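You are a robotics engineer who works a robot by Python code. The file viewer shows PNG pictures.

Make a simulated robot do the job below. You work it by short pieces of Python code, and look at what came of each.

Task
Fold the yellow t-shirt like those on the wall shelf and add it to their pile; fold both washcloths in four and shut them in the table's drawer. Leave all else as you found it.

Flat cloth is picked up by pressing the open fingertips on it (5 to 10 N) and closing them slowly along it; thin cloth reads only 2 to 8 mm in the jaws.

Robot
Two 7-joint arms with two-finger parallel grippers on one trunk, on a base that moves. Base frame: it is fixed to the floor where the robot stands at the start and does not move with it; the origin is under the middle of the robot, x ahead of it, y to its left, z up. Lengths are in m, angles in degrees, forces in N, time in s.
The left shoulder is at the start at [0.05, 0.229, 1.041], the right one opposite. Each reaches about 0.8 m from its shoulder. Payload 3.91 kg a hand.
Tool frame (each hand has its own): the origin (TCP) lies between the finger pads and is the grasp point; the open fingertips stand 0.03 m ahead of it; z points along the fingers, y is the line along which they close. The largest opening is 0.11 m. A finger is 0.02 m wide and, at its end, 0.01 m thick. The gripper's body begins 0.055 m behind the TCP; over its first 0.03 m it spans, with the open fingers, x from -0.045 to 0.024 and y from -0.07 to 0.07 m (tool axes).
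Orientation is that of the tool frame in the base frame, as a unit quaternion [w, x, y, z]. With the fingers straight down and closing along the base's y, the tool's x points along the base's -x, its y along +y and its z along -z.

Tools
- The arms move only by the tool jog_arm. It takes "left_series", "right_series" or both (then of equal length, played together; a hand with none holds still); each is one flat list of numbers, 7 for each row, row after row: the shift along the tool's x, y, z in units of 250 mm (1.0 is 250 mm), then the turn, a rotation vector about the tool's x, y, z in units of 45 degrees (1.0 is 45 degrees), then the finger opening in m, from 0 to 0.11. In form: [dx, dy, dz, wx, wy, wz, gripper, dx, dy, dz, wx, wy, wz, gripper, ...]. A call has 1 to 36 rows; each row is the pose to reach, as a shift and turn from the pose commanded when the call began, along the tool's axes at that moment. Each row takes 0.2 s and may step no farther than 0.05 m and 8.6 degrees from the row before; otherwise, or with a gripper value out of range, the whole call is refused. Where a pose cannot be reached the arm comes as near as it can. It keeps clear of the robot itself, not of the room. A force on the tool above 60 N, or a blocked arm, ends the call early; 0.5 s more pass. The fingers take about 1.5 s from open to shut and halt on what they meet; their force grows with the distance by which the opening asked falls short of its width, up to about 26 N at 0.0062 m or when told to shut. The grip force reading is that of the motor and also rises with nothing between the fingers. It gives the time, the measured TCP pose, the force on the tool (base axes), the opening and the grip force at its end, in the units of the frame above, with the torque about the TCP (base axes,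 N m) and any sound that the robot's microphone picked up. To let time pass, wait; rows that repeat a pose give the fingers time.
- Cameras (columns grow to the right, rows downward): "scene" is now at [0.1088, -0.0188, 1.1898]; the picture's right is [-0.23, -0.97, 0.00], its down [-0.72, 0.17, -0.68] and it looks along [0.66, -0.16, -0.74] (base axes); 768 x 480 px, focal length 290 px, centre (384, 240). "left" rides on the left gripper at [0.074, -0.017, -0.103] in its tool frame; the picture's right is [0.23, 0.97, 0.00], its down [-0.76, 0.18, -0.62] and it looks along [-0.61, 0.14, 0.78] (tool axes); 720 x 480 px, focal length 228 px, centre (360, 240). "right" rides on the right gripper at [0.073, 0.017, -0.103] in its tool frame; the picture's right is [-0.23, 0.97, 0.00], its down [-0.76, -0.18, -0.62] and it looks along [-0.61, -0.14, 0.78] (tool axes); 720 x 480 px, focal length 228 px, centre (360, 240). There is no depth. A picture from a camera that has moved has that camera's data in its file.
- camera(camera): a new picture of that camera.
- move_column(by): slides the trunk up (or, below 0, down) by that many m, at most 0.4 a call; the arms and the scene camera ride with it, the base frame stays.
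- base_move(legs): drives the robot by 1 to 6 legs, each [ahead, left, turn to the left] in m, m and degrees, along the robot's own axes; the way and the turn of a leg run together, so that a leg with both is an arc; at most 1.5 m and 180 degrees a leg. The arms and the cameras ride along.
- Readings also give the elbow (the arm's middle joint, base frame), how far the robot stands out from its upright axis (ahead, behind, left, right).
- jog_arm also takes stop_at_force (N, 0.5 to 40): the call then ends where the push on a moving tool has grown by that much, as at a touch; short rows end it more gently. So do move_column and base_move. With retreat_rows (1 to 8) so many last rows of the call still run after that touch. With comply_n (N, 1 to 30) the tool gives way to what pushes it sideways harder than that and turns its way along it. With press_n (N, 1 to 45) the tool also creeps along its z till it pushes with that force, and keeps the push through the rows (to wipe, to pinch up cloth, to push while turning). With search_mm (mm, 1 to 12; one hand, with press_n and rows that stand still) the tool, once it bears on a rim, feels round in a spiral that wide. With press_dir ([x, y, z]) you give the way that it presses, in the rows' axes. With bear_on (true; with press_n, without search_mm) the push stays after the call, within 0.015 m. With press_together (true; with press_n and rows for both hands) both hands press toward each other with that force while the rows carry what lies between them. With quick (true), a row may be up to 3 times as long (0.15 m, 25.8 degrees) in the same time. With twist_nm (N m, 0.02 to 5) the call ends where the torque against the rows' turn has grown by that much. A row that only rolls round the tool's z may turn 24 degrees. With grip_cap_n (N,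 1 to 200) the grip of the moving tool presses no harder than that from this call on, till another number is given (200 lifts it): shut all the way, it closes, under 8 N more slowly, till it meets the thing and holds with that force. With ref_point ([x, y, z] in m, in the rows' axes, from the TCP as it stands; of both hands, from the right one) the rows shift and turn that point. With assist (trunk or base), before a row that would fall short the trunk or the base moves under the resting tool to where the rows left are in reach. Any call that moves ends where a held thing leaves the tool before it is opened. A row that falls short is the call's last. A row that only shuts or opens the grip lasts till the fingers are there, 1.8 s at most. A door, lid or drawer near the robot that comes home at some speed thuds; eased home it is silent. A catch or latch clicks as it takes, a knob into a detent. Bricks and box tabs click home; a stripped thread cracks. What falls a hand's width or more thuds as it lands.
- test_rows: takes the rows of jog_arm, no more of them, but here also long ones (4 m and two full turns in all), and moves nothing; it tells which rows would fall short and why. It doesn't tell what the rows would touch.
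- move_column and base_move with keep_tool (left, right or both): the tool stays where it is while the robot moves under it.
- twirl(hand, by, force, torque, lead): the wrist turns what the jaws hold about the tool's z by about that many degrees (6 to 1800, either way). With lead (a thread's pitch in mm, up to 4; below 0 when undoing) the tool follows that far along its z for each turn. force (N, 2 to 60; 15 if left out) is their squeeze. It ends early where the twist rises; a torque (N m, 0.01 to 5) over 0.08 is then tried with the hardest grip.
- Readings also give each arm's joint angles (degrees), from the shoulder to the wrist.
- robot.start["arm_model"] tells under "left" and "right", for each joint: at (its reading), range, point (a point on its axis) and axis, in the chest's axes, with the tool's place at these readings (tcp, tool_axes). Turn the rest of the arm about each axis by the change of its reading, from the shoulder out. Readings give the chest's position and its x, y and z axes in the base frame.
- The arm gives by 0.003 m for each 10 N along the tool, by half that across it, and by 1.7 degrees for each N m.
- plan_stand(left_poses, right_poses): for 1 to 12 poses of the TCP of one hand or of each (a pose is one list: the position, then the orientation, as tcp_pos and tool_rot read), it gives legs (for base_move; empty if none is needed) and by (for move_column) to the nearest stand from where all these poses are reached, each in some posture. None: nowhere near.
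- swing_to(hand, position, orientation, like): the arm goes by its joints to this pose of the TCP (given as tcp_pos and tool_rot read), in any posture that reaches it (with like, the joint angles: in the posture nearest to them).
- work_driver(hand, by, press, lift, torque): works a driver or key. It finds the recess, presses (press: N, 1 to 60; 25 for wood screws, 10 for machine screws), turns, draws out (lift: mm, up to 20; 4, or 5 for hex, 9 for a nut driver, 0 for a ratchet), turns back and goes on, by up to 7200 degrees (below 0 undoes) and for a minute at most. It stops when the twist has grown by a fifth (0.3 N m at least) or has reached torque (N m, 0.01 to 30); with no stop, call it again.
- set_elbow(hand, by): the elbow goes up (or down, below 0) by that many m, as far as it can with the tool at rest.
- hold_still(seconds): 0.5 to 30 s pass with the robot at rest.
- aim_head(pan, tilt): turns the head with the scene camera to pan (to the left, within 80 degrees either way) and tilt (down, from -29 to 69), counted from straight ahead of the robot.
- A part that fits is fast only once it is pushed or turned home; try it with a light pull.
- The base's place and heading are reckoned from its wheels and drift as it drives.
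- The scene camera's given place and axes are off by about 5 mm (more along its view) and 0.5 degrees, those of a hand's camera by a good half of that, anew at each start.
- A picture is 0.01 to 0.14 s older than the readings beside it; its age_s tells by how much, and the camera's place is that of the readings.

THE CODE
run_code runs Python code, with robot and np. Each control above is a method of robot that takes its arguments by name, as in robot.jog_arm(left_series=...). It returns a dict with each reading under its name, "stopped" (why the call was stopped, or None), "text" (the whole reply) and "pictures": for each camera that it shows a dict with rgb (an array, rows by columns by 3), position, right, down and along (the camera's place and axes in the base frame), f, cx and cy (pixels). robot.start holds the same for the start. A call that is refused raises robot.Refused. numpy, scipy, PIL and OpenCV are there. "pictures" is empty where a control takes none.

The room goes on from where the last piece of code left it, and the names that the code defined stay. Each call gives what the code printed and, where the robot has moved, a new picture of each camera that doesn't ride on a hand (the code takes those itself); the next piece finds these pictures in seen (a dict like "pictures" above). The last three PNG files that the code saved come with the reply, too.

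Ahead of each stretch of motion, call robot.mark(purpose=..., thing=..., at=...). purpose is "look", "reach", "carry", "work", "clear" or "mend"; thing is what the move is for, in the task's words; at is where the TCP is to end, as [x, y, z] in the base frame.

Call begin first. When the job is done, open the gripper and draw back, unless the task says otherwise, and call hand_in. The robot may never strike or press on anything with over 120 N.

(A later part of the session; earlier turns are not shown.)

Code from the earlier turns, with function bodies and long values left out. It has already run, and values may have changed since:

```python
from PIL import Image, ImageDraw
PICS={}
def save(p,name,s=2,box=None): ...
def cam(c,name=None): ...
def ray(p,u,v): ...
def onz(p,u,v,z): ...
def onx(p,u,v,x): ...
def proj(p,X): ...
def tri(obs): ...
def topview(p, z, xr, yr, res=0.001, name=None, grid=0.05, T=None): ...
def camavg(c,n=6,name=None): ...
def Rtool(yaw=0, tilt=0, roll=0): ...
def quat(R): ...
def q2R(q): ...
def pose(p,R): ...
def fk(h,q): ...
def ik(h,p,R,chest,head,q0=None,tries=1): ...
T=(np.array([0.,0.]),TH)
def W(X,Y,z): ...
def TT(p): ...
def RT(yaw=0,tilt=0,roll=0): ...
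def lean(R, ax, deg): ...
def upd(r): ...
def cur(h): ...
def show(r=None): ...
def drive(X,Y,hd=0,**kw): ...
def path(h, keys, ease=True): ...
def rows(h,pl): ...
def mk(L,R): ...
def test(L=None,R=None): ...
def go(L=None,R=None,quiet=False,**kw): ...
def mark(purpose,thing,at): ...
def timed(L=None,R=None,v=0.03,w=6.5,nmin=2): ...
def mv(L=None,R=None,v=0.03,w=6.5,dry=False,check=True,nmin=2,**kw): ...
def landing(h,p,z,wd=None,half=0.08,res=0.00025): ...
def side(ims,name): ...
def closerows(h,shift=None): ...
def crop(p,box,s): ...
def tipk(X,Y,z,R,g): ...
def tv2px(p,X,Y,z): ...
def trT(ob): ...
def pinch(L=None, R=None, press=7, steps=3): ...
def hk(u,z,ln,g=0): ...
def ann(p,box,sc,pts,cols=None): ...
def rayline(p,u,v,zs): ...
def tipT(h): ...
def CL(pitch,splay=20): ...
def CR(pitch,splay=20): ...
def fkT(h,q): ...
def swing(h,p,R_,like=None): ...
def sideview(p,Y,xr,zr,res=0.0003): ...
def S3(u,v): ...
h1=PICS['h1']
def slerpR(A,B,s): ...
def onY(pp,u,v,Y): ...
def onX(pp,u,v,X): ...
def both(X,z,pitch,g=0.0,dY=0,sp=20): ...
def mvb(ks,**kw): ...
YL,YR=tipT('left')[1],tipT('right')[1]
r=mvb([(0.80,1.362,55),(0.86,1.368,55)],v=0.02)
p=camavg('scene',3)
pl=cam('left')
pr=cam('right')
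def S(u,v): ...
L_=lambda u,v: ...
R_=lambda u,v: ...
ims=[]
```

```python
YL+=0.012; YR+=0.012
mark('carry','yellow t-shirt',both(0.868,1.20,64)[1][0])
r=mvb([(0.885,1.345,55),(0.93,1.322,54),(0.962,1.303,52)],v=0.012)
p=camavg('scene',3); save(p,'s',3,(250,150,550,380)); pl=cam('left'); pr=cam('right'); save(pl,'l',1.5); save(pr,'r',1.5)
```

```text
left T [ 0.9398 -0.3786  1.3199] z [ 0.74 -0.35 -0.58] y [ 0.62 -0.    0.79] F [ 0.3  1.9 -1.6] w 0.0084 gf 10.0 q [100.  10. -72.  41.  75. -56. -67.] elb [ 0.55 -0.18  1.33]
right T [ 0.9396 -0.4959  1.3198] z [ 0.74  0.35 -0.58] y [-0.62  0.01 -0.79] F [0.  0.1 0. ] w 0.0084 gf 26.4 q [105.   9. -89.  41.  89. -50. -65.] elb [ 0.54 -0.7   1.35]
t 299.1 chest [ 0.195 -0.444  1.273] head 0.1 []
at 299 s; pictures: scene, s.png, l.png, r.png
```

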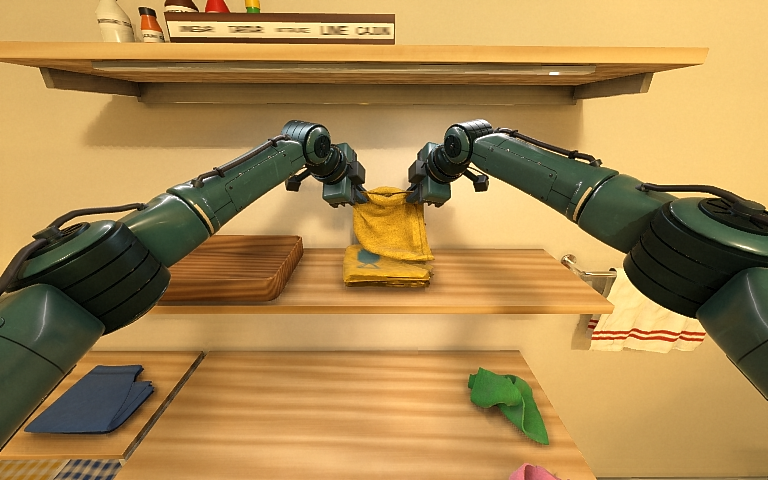

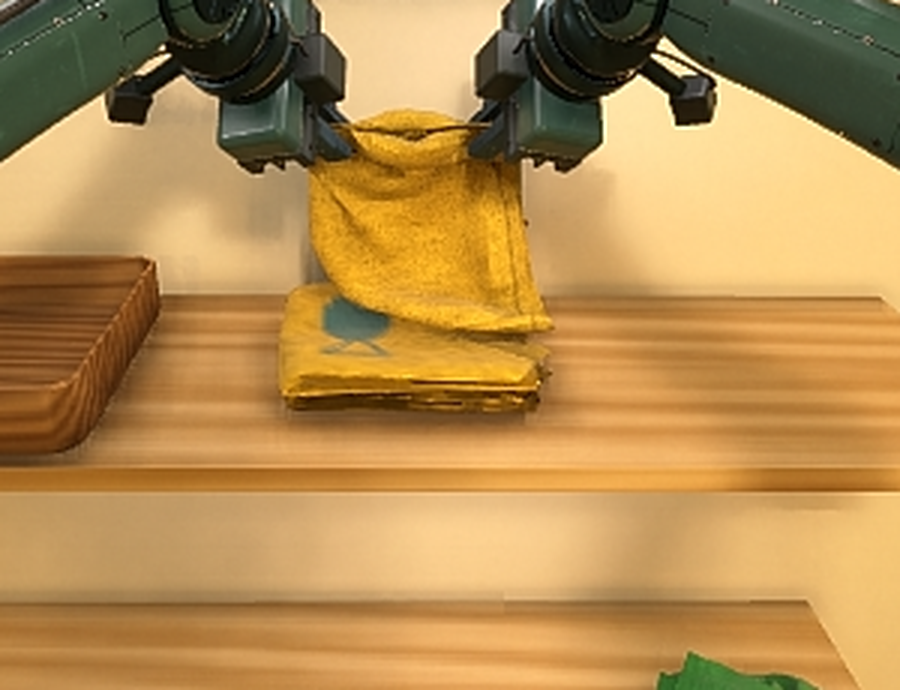

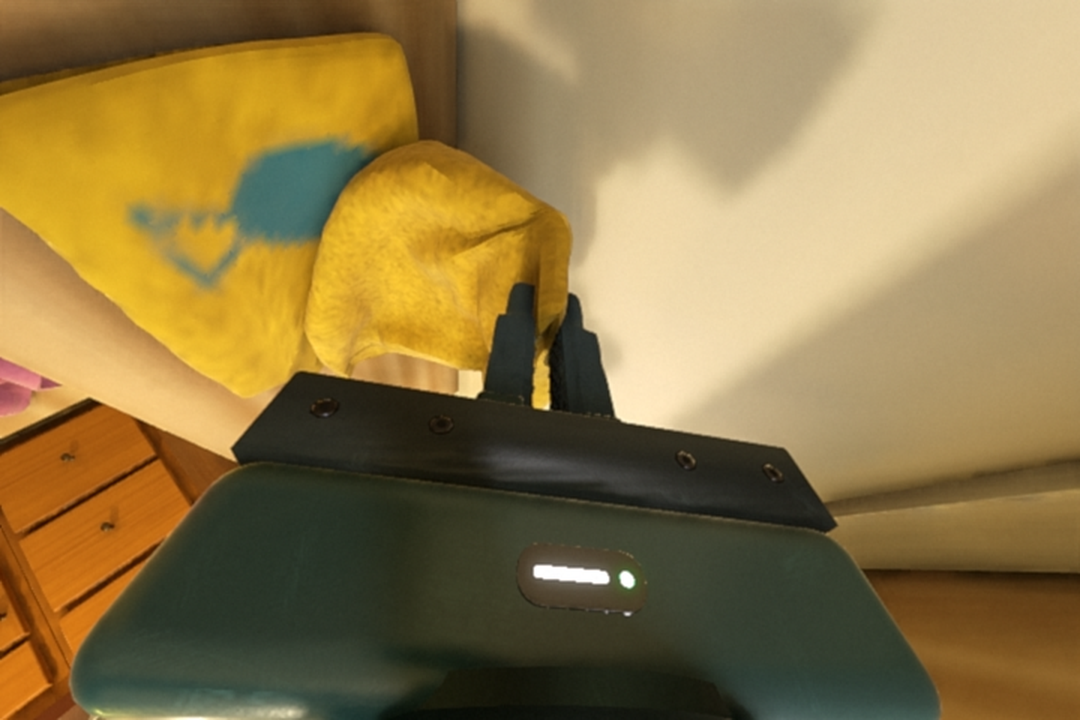

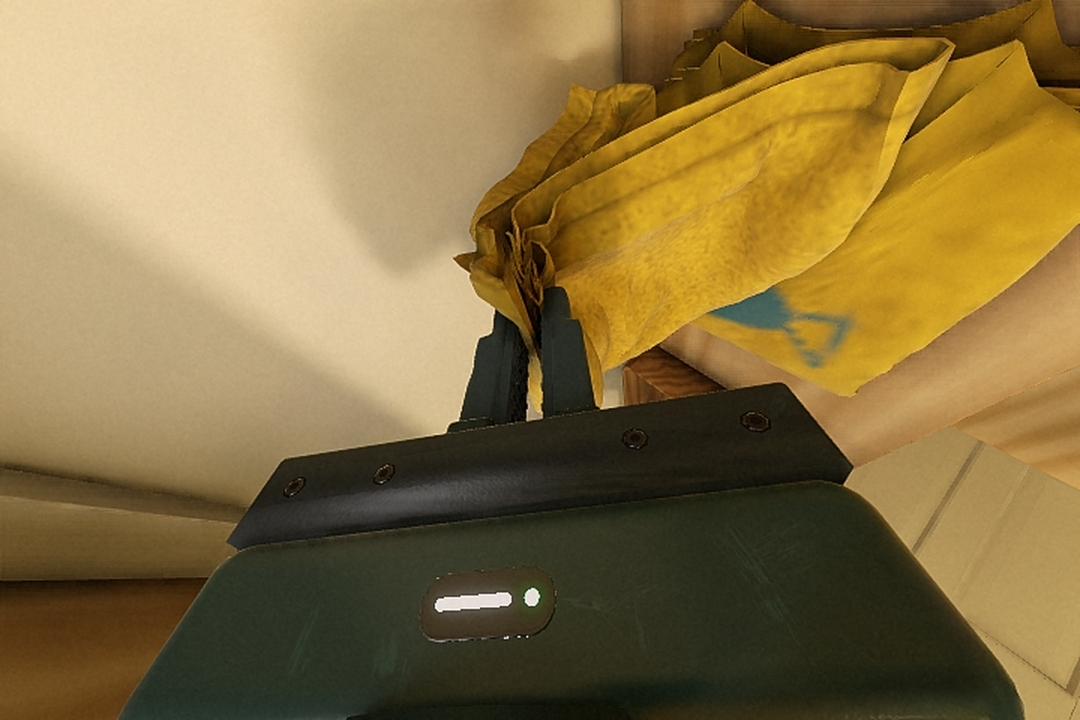

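```python
r=mvb([(0.947,1.286,53),(0.918,1.262,56)],v=0.010)
p=camavg('scene',3); save(p,'s',3,(250,150,550,380)); pl=cam('left'); pr=cam('right'); save(pl,'l',1.5); save(pr,'r',1.5)
```

```text
left T [ 0.8953 -0.3778  1.2783] z [ 0.78 -0.34 -0.53] y [ 0.56 -0.    0.83] F [ 0.6  1.6 -2.3] w 0.0084 gf 9.6 q [ 96.  23. -79.  70.  65. -51. -47.] elb [ 0.54 -0.11  1.31]
right T [ 0.895  -0.4972  1.2781] z [ 0.77  0.34 -0.53] y [-0.57 -0.   -0.82] F [0.2 0.4 0.2] w 0.0084 gf 25.7 q [106.  22. -98.  69.  75. -42. -41.] elb [ 0.53 -0.77  1.35]
t 301.2 chest [ 0.195 -0.444  1.273] head 0.1 []
at 302 s; pictures: scene, s.png, l.png, r.png
```

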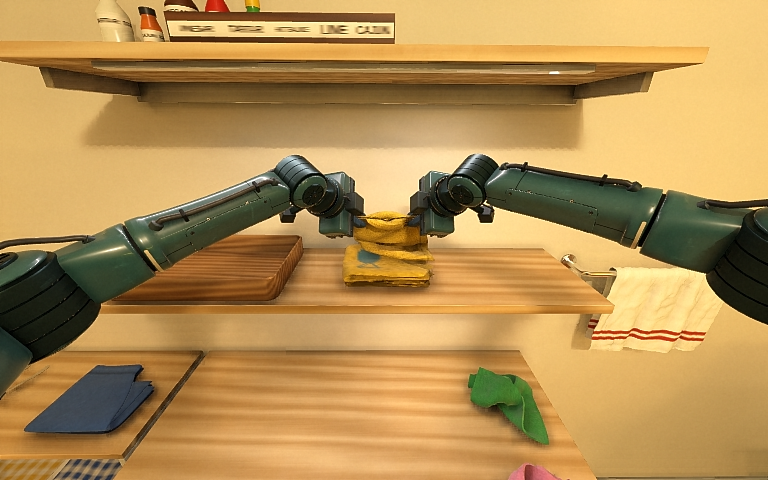

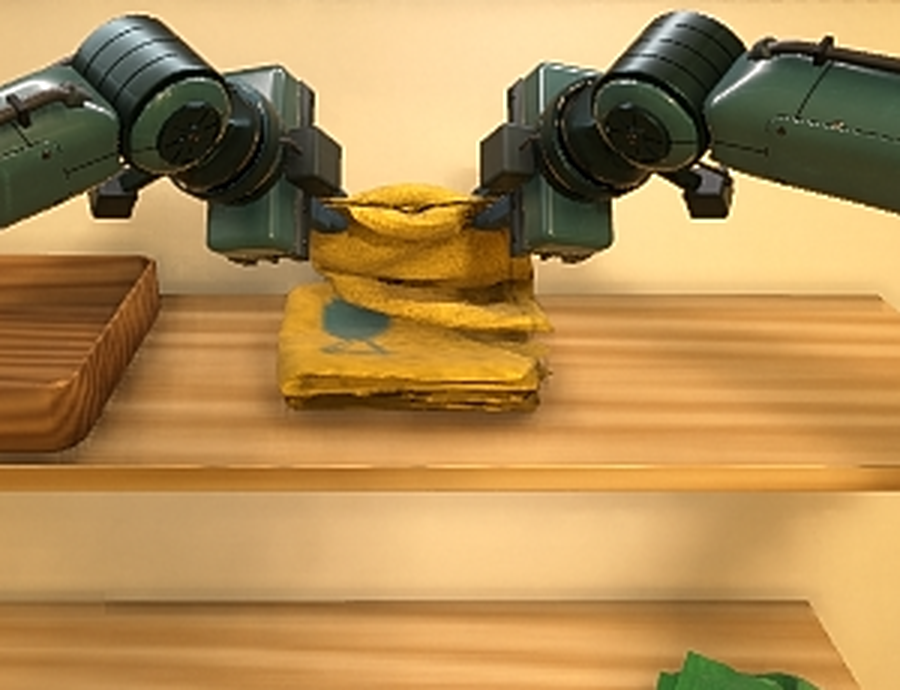

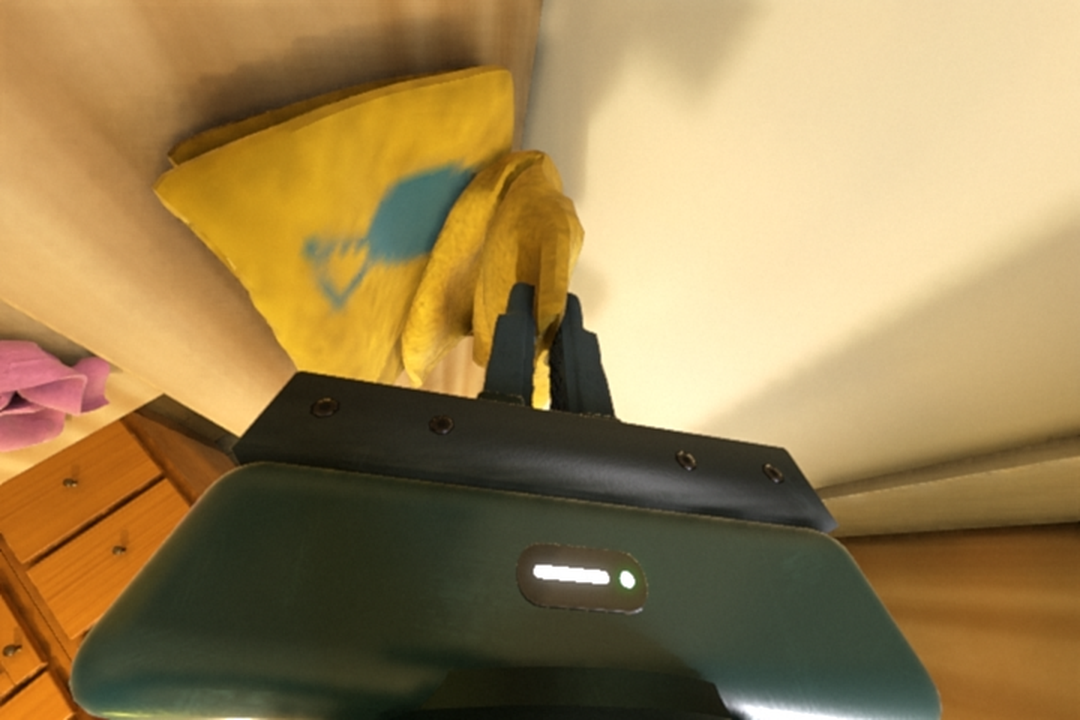

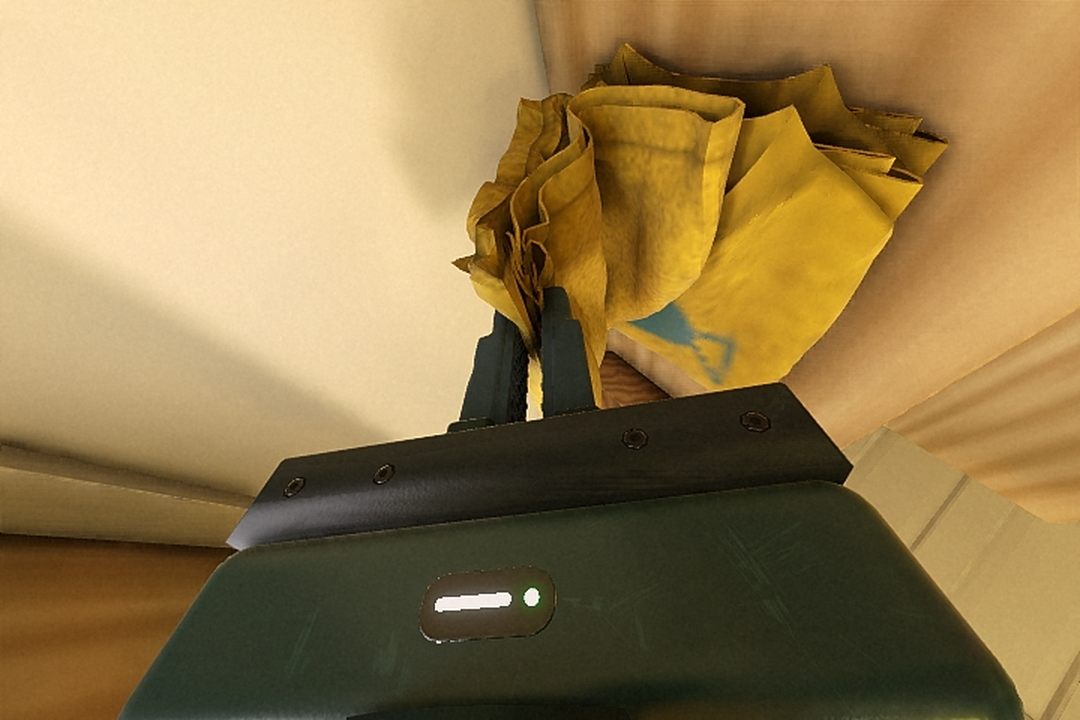

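```python
r=mvb([(0.892,1.238,60),(0.870,1.206,65)],v=0.010)
p=camavg('scene',3); save(p,'s',4,(290,190,490,330)); pl=cam('left'); pr=cam('right'); save(pl,'l',1.5); save(pr,'r',1.5)
```

```text
left T [ 0.8444 -0.3781  1.2179] z [ 0.85 -0.34 -0.4 ] y [ 0.42 -0.    0.91] F [ 1.1  2.  -2.6] w 0.0084 gf 9.8 q [ 87.  32. -83.  93.  38. -48. -24.] elb [ 0.52 -0.06  1.26]
right T [ 0.8444 -0.4955  1.2182] z [ 0.85  0.34 -0.39] y [-0.42  0.   -0.91] F [0.  0.2 0.3] w 0.0084 gf 26.4 q [ 101.   30. -101.   92.   38.  -41.   -9.] elb [ 0.52 -0.81  1.32]
t 304.2 chest [ 0.195 -0.444  1.272] head 0.1 []
at 305 s; pictures: scene, s.png, l.png, r.png
```

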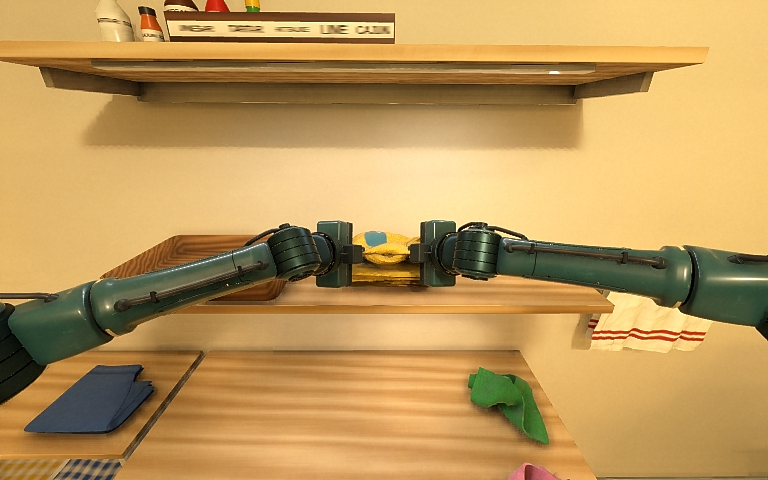

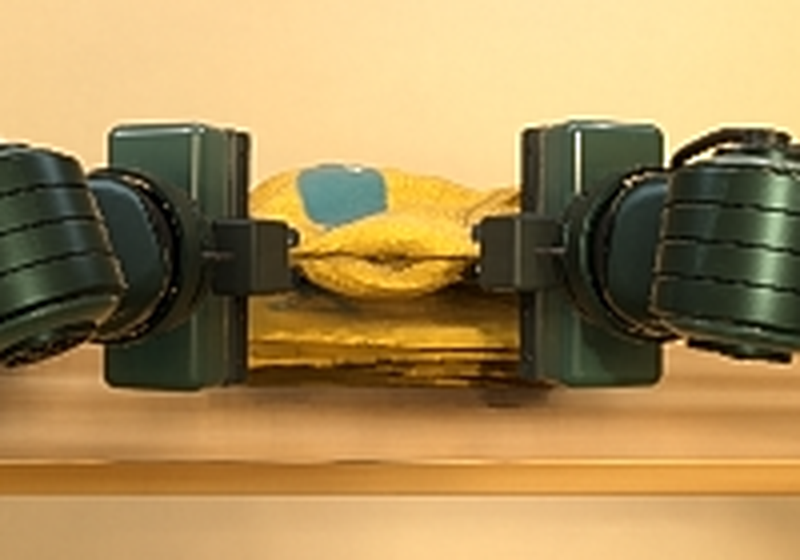

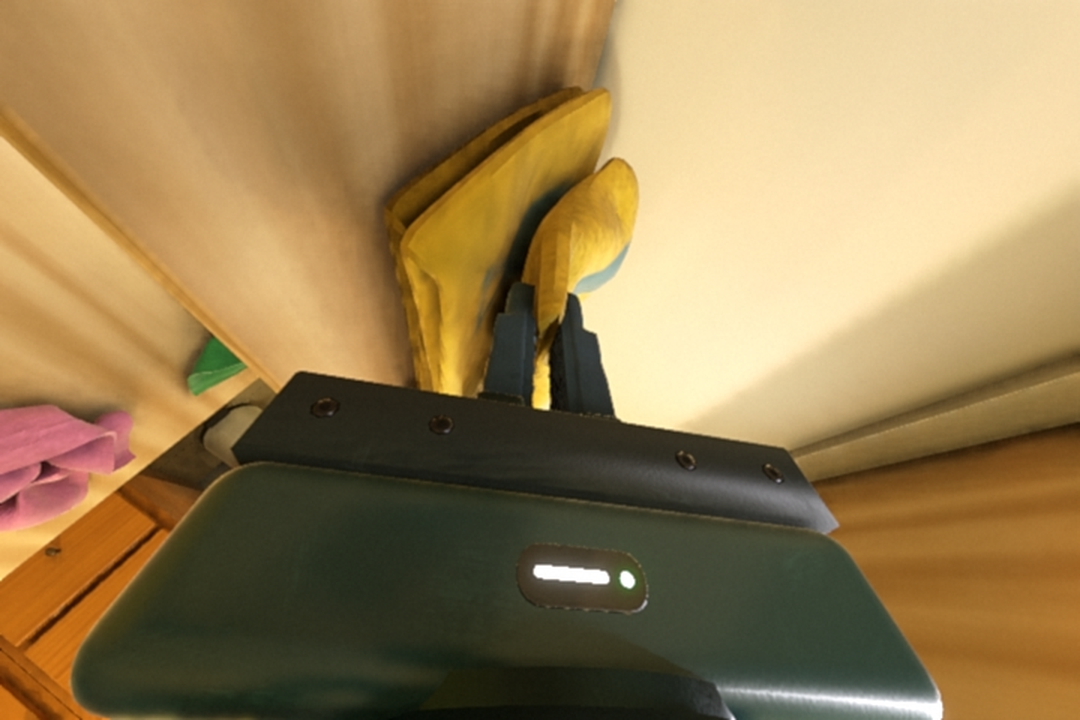

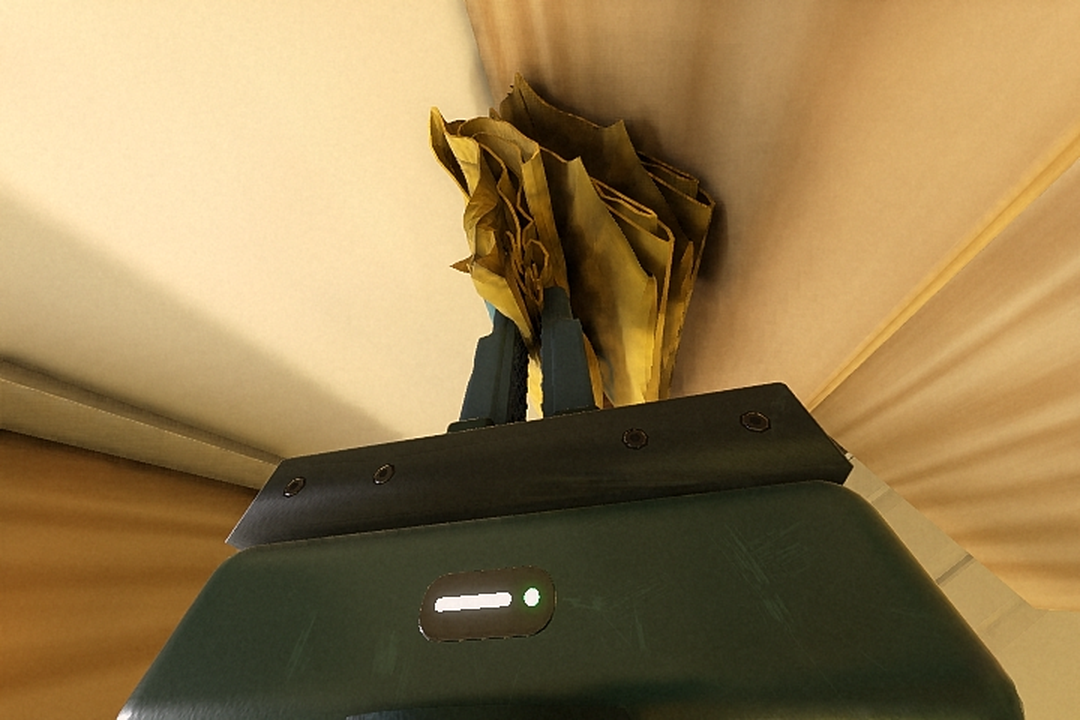

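```python
mark('clear','yellow t-shirt',tipk(0.76,-0.56,1.215,CR(65),0)[0])
def kk(X,dY,z,pitch,g): return tipk(X,YL+dY,z,CL(pitch),g),tipk(X,YR-dY,z,CR(pitch),g)
a=[kk(0.870,0,1.205,66,0.016),kk(0.871,0,1.209,67,0.026),kk(0.871,0,1.211,68,0.032),kk(0.871,0,1.211,68,0.032),
   kk(0.862,0.003,1.210,69,0.032),kk(0.851,0.007,1.209,70,0.032),kk(0.839,0.011,1.208,70,0.032),kk(0.825,0.016,1.208,70,0.032),kk(0.805,0.024,1.21,69,0.032),kk(0.78,0.036,1.212,66,0.032),kk(0.755,0.05,1.212,62,0.032),kk(0.735,0.06,1.21,58,0.032)]
r=go([x[0] for x in a],[x[1] for x in a])
p=camavg('scene',4); save(p,'s',5,(300,200,480,320)); pl=cam('left'); pr=cam('right'); save(pl,'l',1.5); save(pr,'r',1.5)
```

```text
left T [ 0.7107 -0.3178  1.2245] z [ 0.8  -0.34 -0.5 ] y [ 0.53 -0.    0.85] F [ 0.8  1.7 -2.2] w 0.0314 gf 0.0 q [ 89.  53. -79. 124.  46. -60. -20.] elb [0.45 0.02 1.27]
right T [ 0.7109 -0.5564  1.2253] z [ 0.8   0.34 -0.5 ] y [-0.53 -0.   -0.85] F [0.3 0.3 0.1] w 0.0314 gf 0.1 q [ 108.   51. -101.  124.   46.  -53.   -8.] elb [ 0.45 -0.9   1.34]
t 307.7 chest [ 0.195 -0.444  1.274] head 0.1 []
at 308 s; pictures: scene, s.png, l.png, r.png
```

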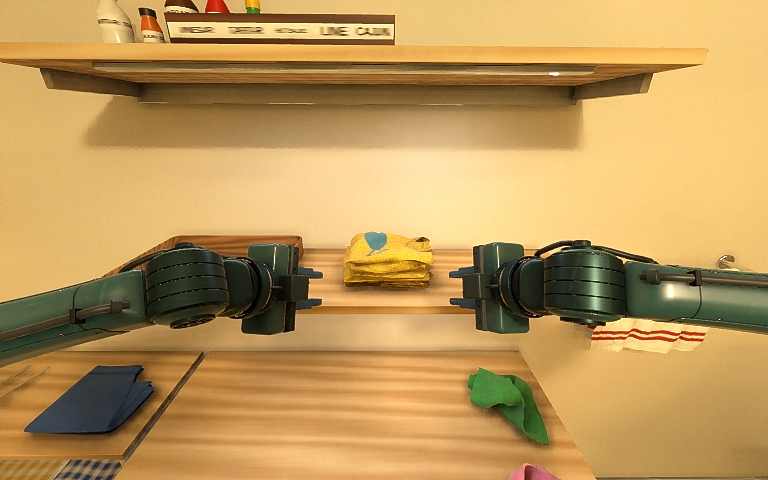

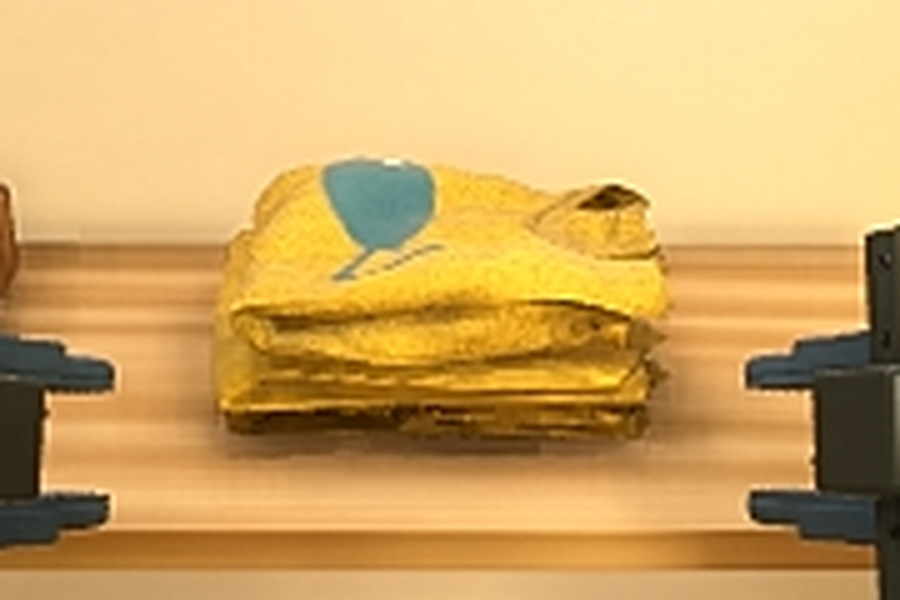

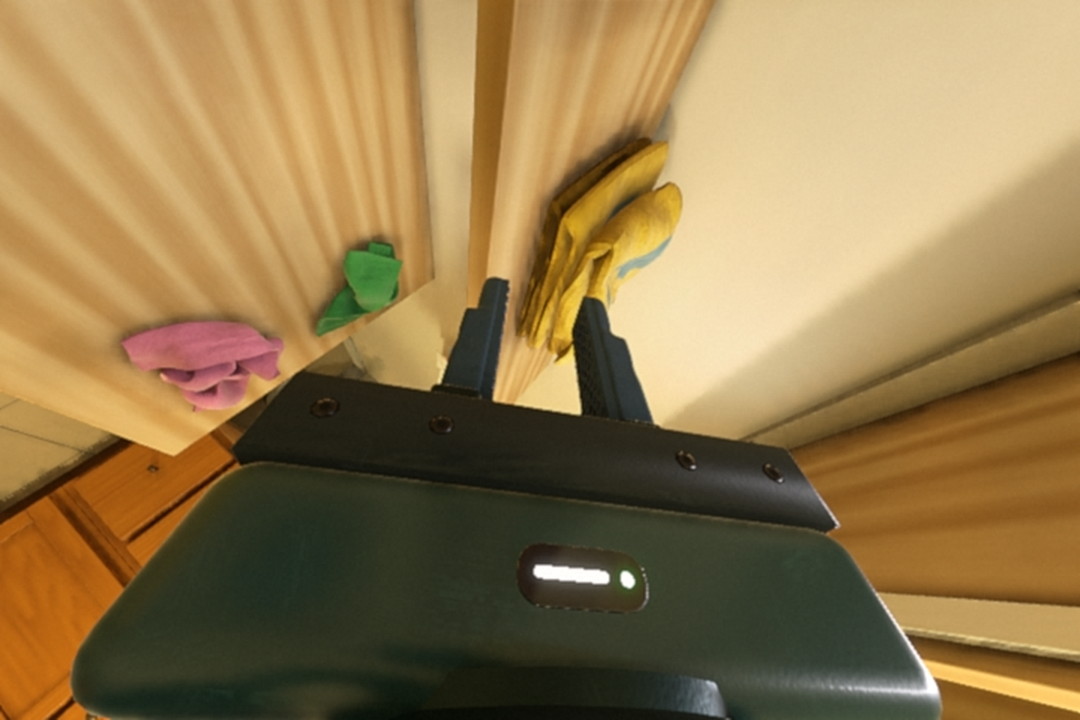

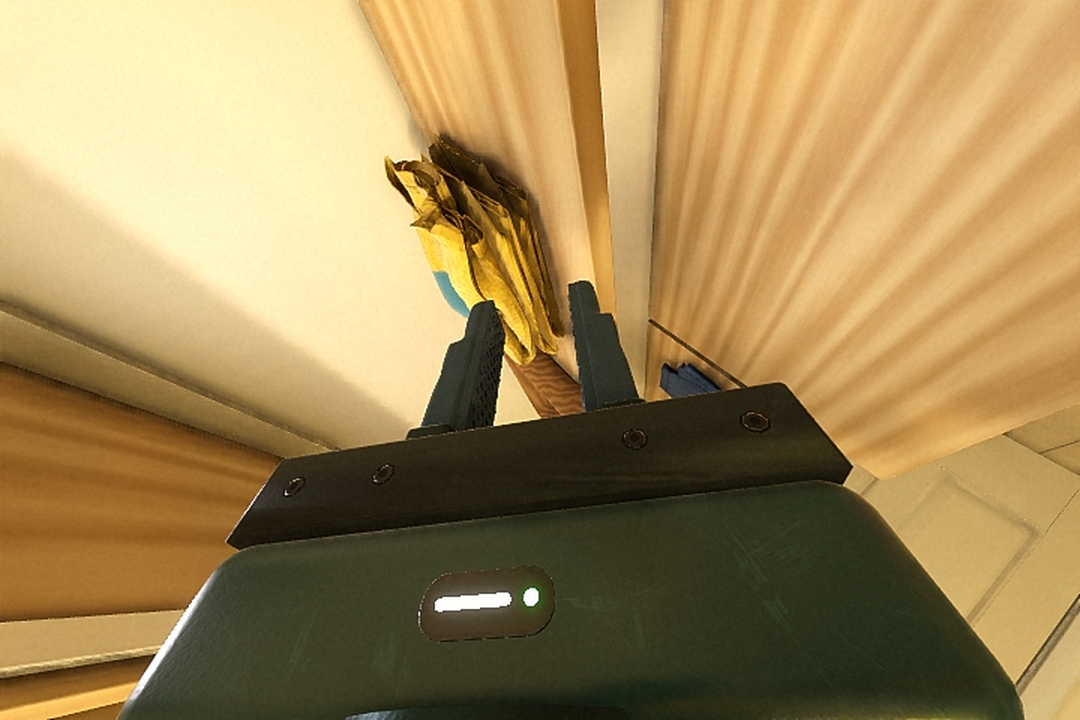

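```python
def S(u,v): return (p,300+u/5,200+v/5)
L_=lambda u,v:(pl,u/1.5,v/1.5); R_=lambda u,v:(pr,u/1.5,v/1.5)
print('far shoulder',trT([S(612,186),R_(388,158)]))
print('near fold corner',trT([S(235,312),L_(600,243),R_(528,360)]))
print('far fold corner',trT([S(275,180),L_(675,185)]))
print('fish left',trT([S(323,172),L_(670,238)]))
print('fish right',trT([S(436,175),R_(435,272)]))
print('fish root',trT([S(378,250),L_(622,277)]))
a=crop(pl,(330,70,480,260),4) if False else None
save(pl,'l',5,(330,70,480,260)); save(pr,'r',5,(240,70,400,260))
side([sideview(pl,-0.40,(0.80,1.04),(1.12,1.27),0.0004),sideview(pr,-0.51,(0.80,1.04),(1.12,1.27),0.0004)],'sv')
```

```text
far shoulder (array([ 0.9737, -0.534 ,  1.2041]), [array([-0.7,  1.6]), array([-3.7, -0.2])])
near fold corner (array([ 0.8402, -0.3639,  1.1994]), [array([-2.5,  3.1]), array([3.7, 4.9]), array([-1.3, -2.4])])
far fold corner (array([ 0.992 , -0.372 ,  1.2005]), [array([0.6, 1.4]), array([ 2.8, -0. ])])
fish left (array([ 0.9521, -0.3975,  1.2237]), [array([-0., -0.]), array([-0.1,  0. ])])
fish right (array([ 0.9286, -0.4486,  1.2271]), [array([-0.6,  1.7]), array([-2.9,  0.2])])
fish root (array([ 0.8996, -0.424 ,  1.209 ]), [array([-0.3, -0.8]), array([-1.3, -0.1])])
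at 308 s; pictures: l.png, r.png, sv.png
```

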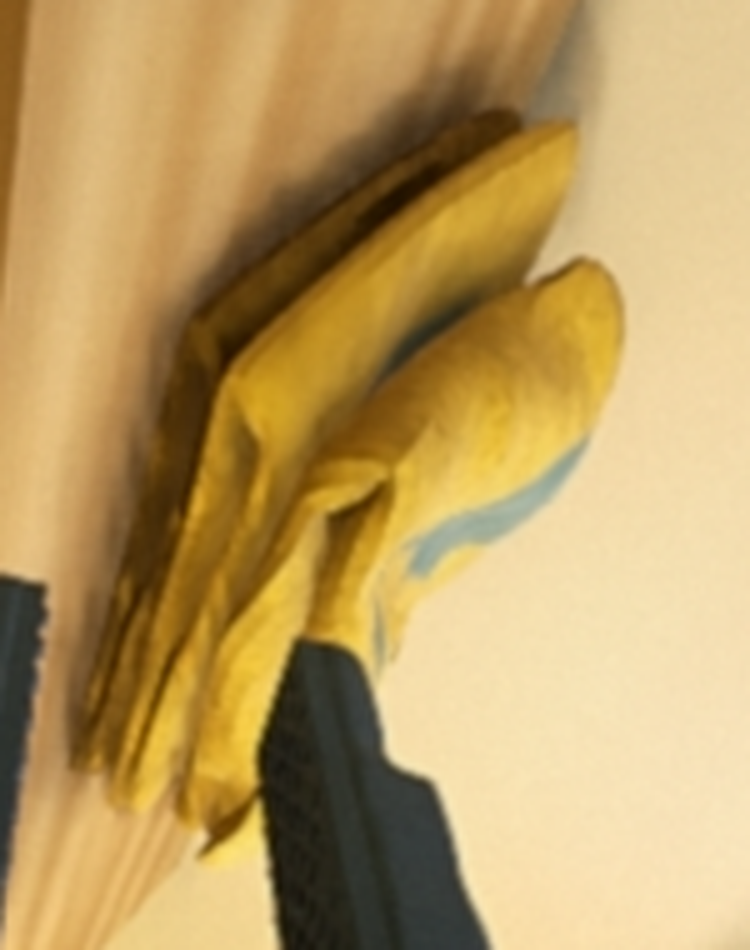

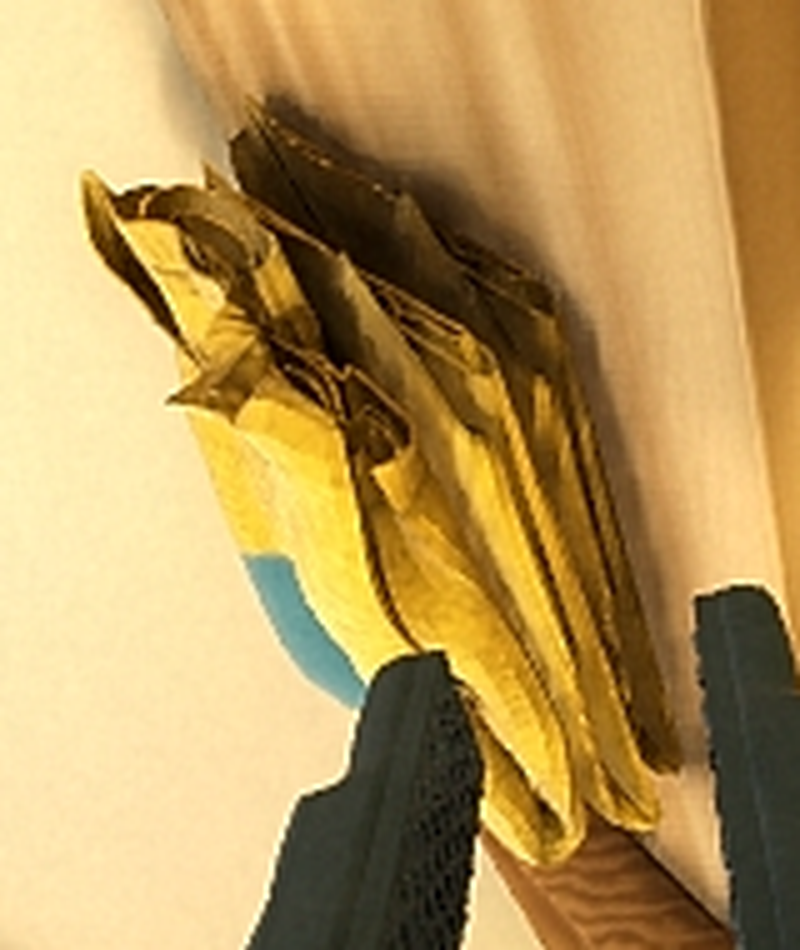

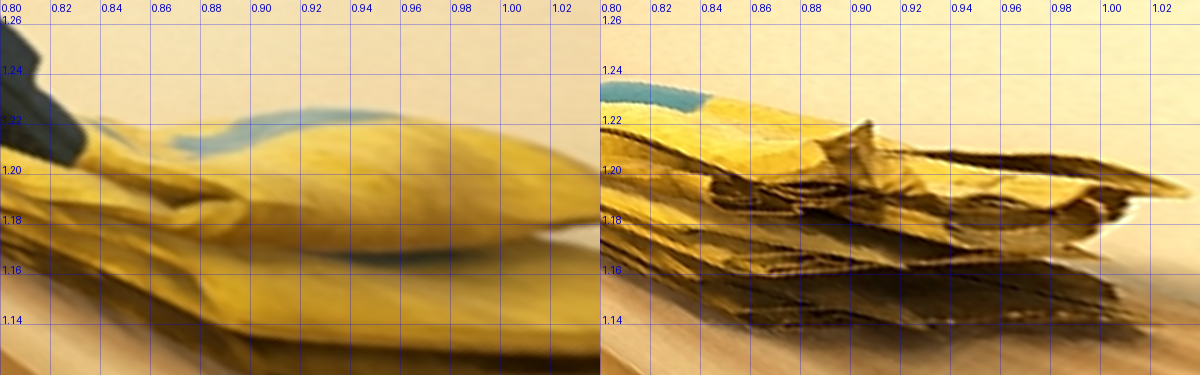

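```python
f=PICS['free']
for nm,u,v,z in [('bin base',1432,712,0.03),('bin',1500,770,0.03),('cab corner floor',1478,862,0.0),('cab corner z.1',1478,862,0.1),('cab corner z.8',1478,862,0.8),('table leg',985,830,0)]:
    print(nm,np.round(TT(onz(f,u/2,v/2,z)),2))
print('cab corner from left cam',np.round(TT(onz(pl,130/1.5,442/1.5,0.0)),2),np.round(TT(onz(pl,0/1.5,525/1.5,0.0)),2))
save(f,'a',8,(450,160,580,285)); save(PICS['up0'],'b',7,(440,320,580,470))
topview(f,0.79,(0.48,1.08),(-0.95,-0.55),0.0006,'tv',0.05,T)
```

```text
bin base [ 0.74 -1.89  0.03]
bin [ 0.62 -1.93  0.03]
cab corner floor [ 0.47 -1.77  0.  ]
cab corner z.1 [ 0.44 -1.66  0.1 ]
cab corner z.8 [ 0.26 -0.92  0.8 ]
table leg [ 0.52 -0.86  0.  ]
cab corner from left cam [ 0.23 -1.79  0.  ] [-0.13 -1.8   0.  ]
at 308 s; pictures: a.png, b.png, tv.png
```

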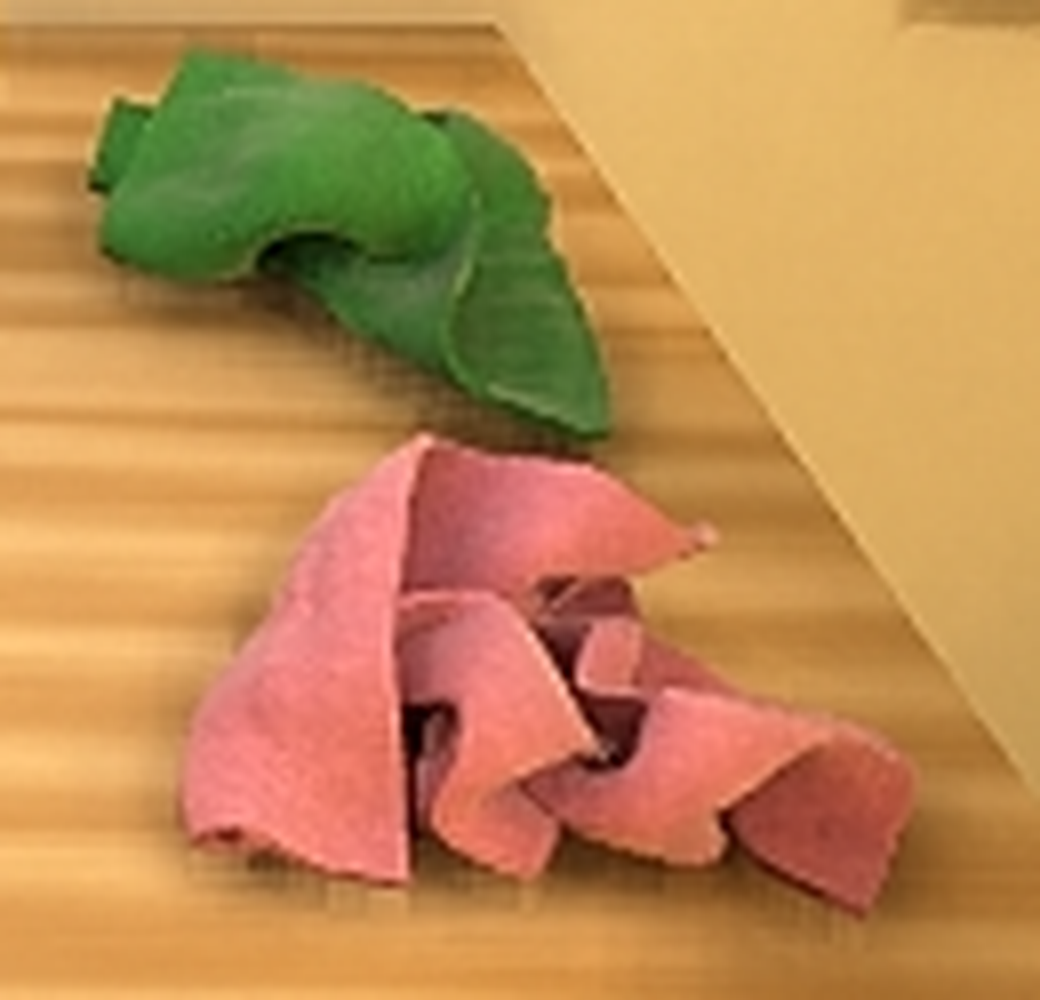

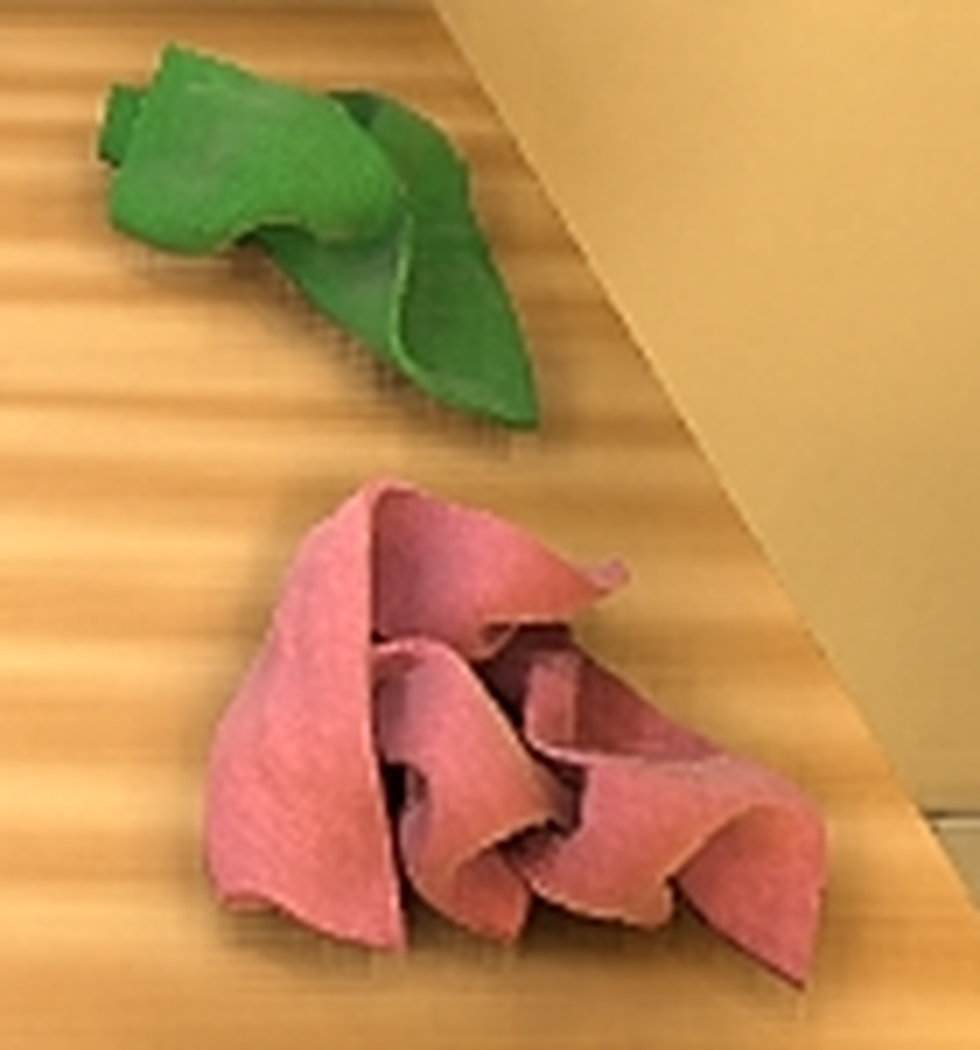

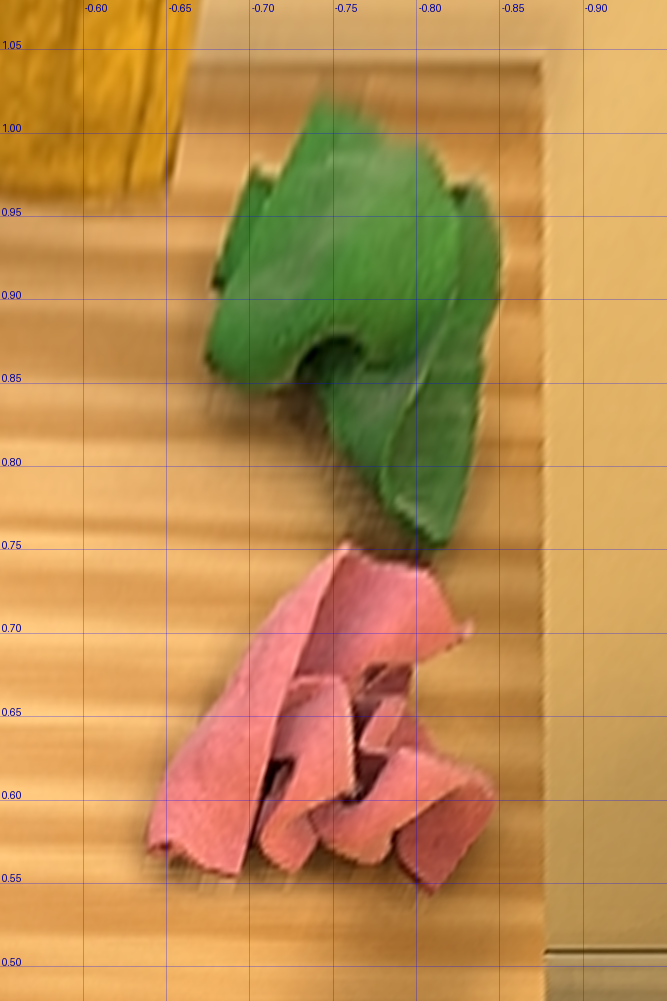

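```python
mark('reach','pink washcloth',W(0.57,-0.69,0.9))
r=upd(robot.aim_head(pan=0,tilt=48))
r=drive(0.14,-0.71,0)
r=upd(robot.move_column(by=-0.20)); show(r)
p=camavg('scene',6); save(p,'s',2); PICS['pk0']=p
save(p,'a',7,(345,200,495,340))
topview(p,0.79,(0.5,0.8),(-0.9,-0.6),0.0003,'tv',0.05,T)
```

```text
left T [ 0.6557 -0.5785  1.0251] z [ 0.8  -0.34 -0.5 ] y [0.53 0.   0.85] F [ 0.9  2.1 -2.3] w 0.0314 gf 0.0 q [ 88.  53. -79. 124.  46. -60. -20.] elb [ 0.39 -0.24  1.07]
right T [ 0.6561 -0.8168  1.0261] z [ 0.8   0.34 -0.5 ] y [-0.53 -0.   -0.85] F [-0.1  0.2  0.5] w 0.0314 gf 0.0 q [ 107.   51. -100.  124.   46.  -53.   -8.] elb [ 0.39 -1.16  1.13]
t 315.2 chest [ 0.14  -0.705  1.076] head 0.2 []
at 315 s; pictures: scene, s.png, a.png, tv.png
```

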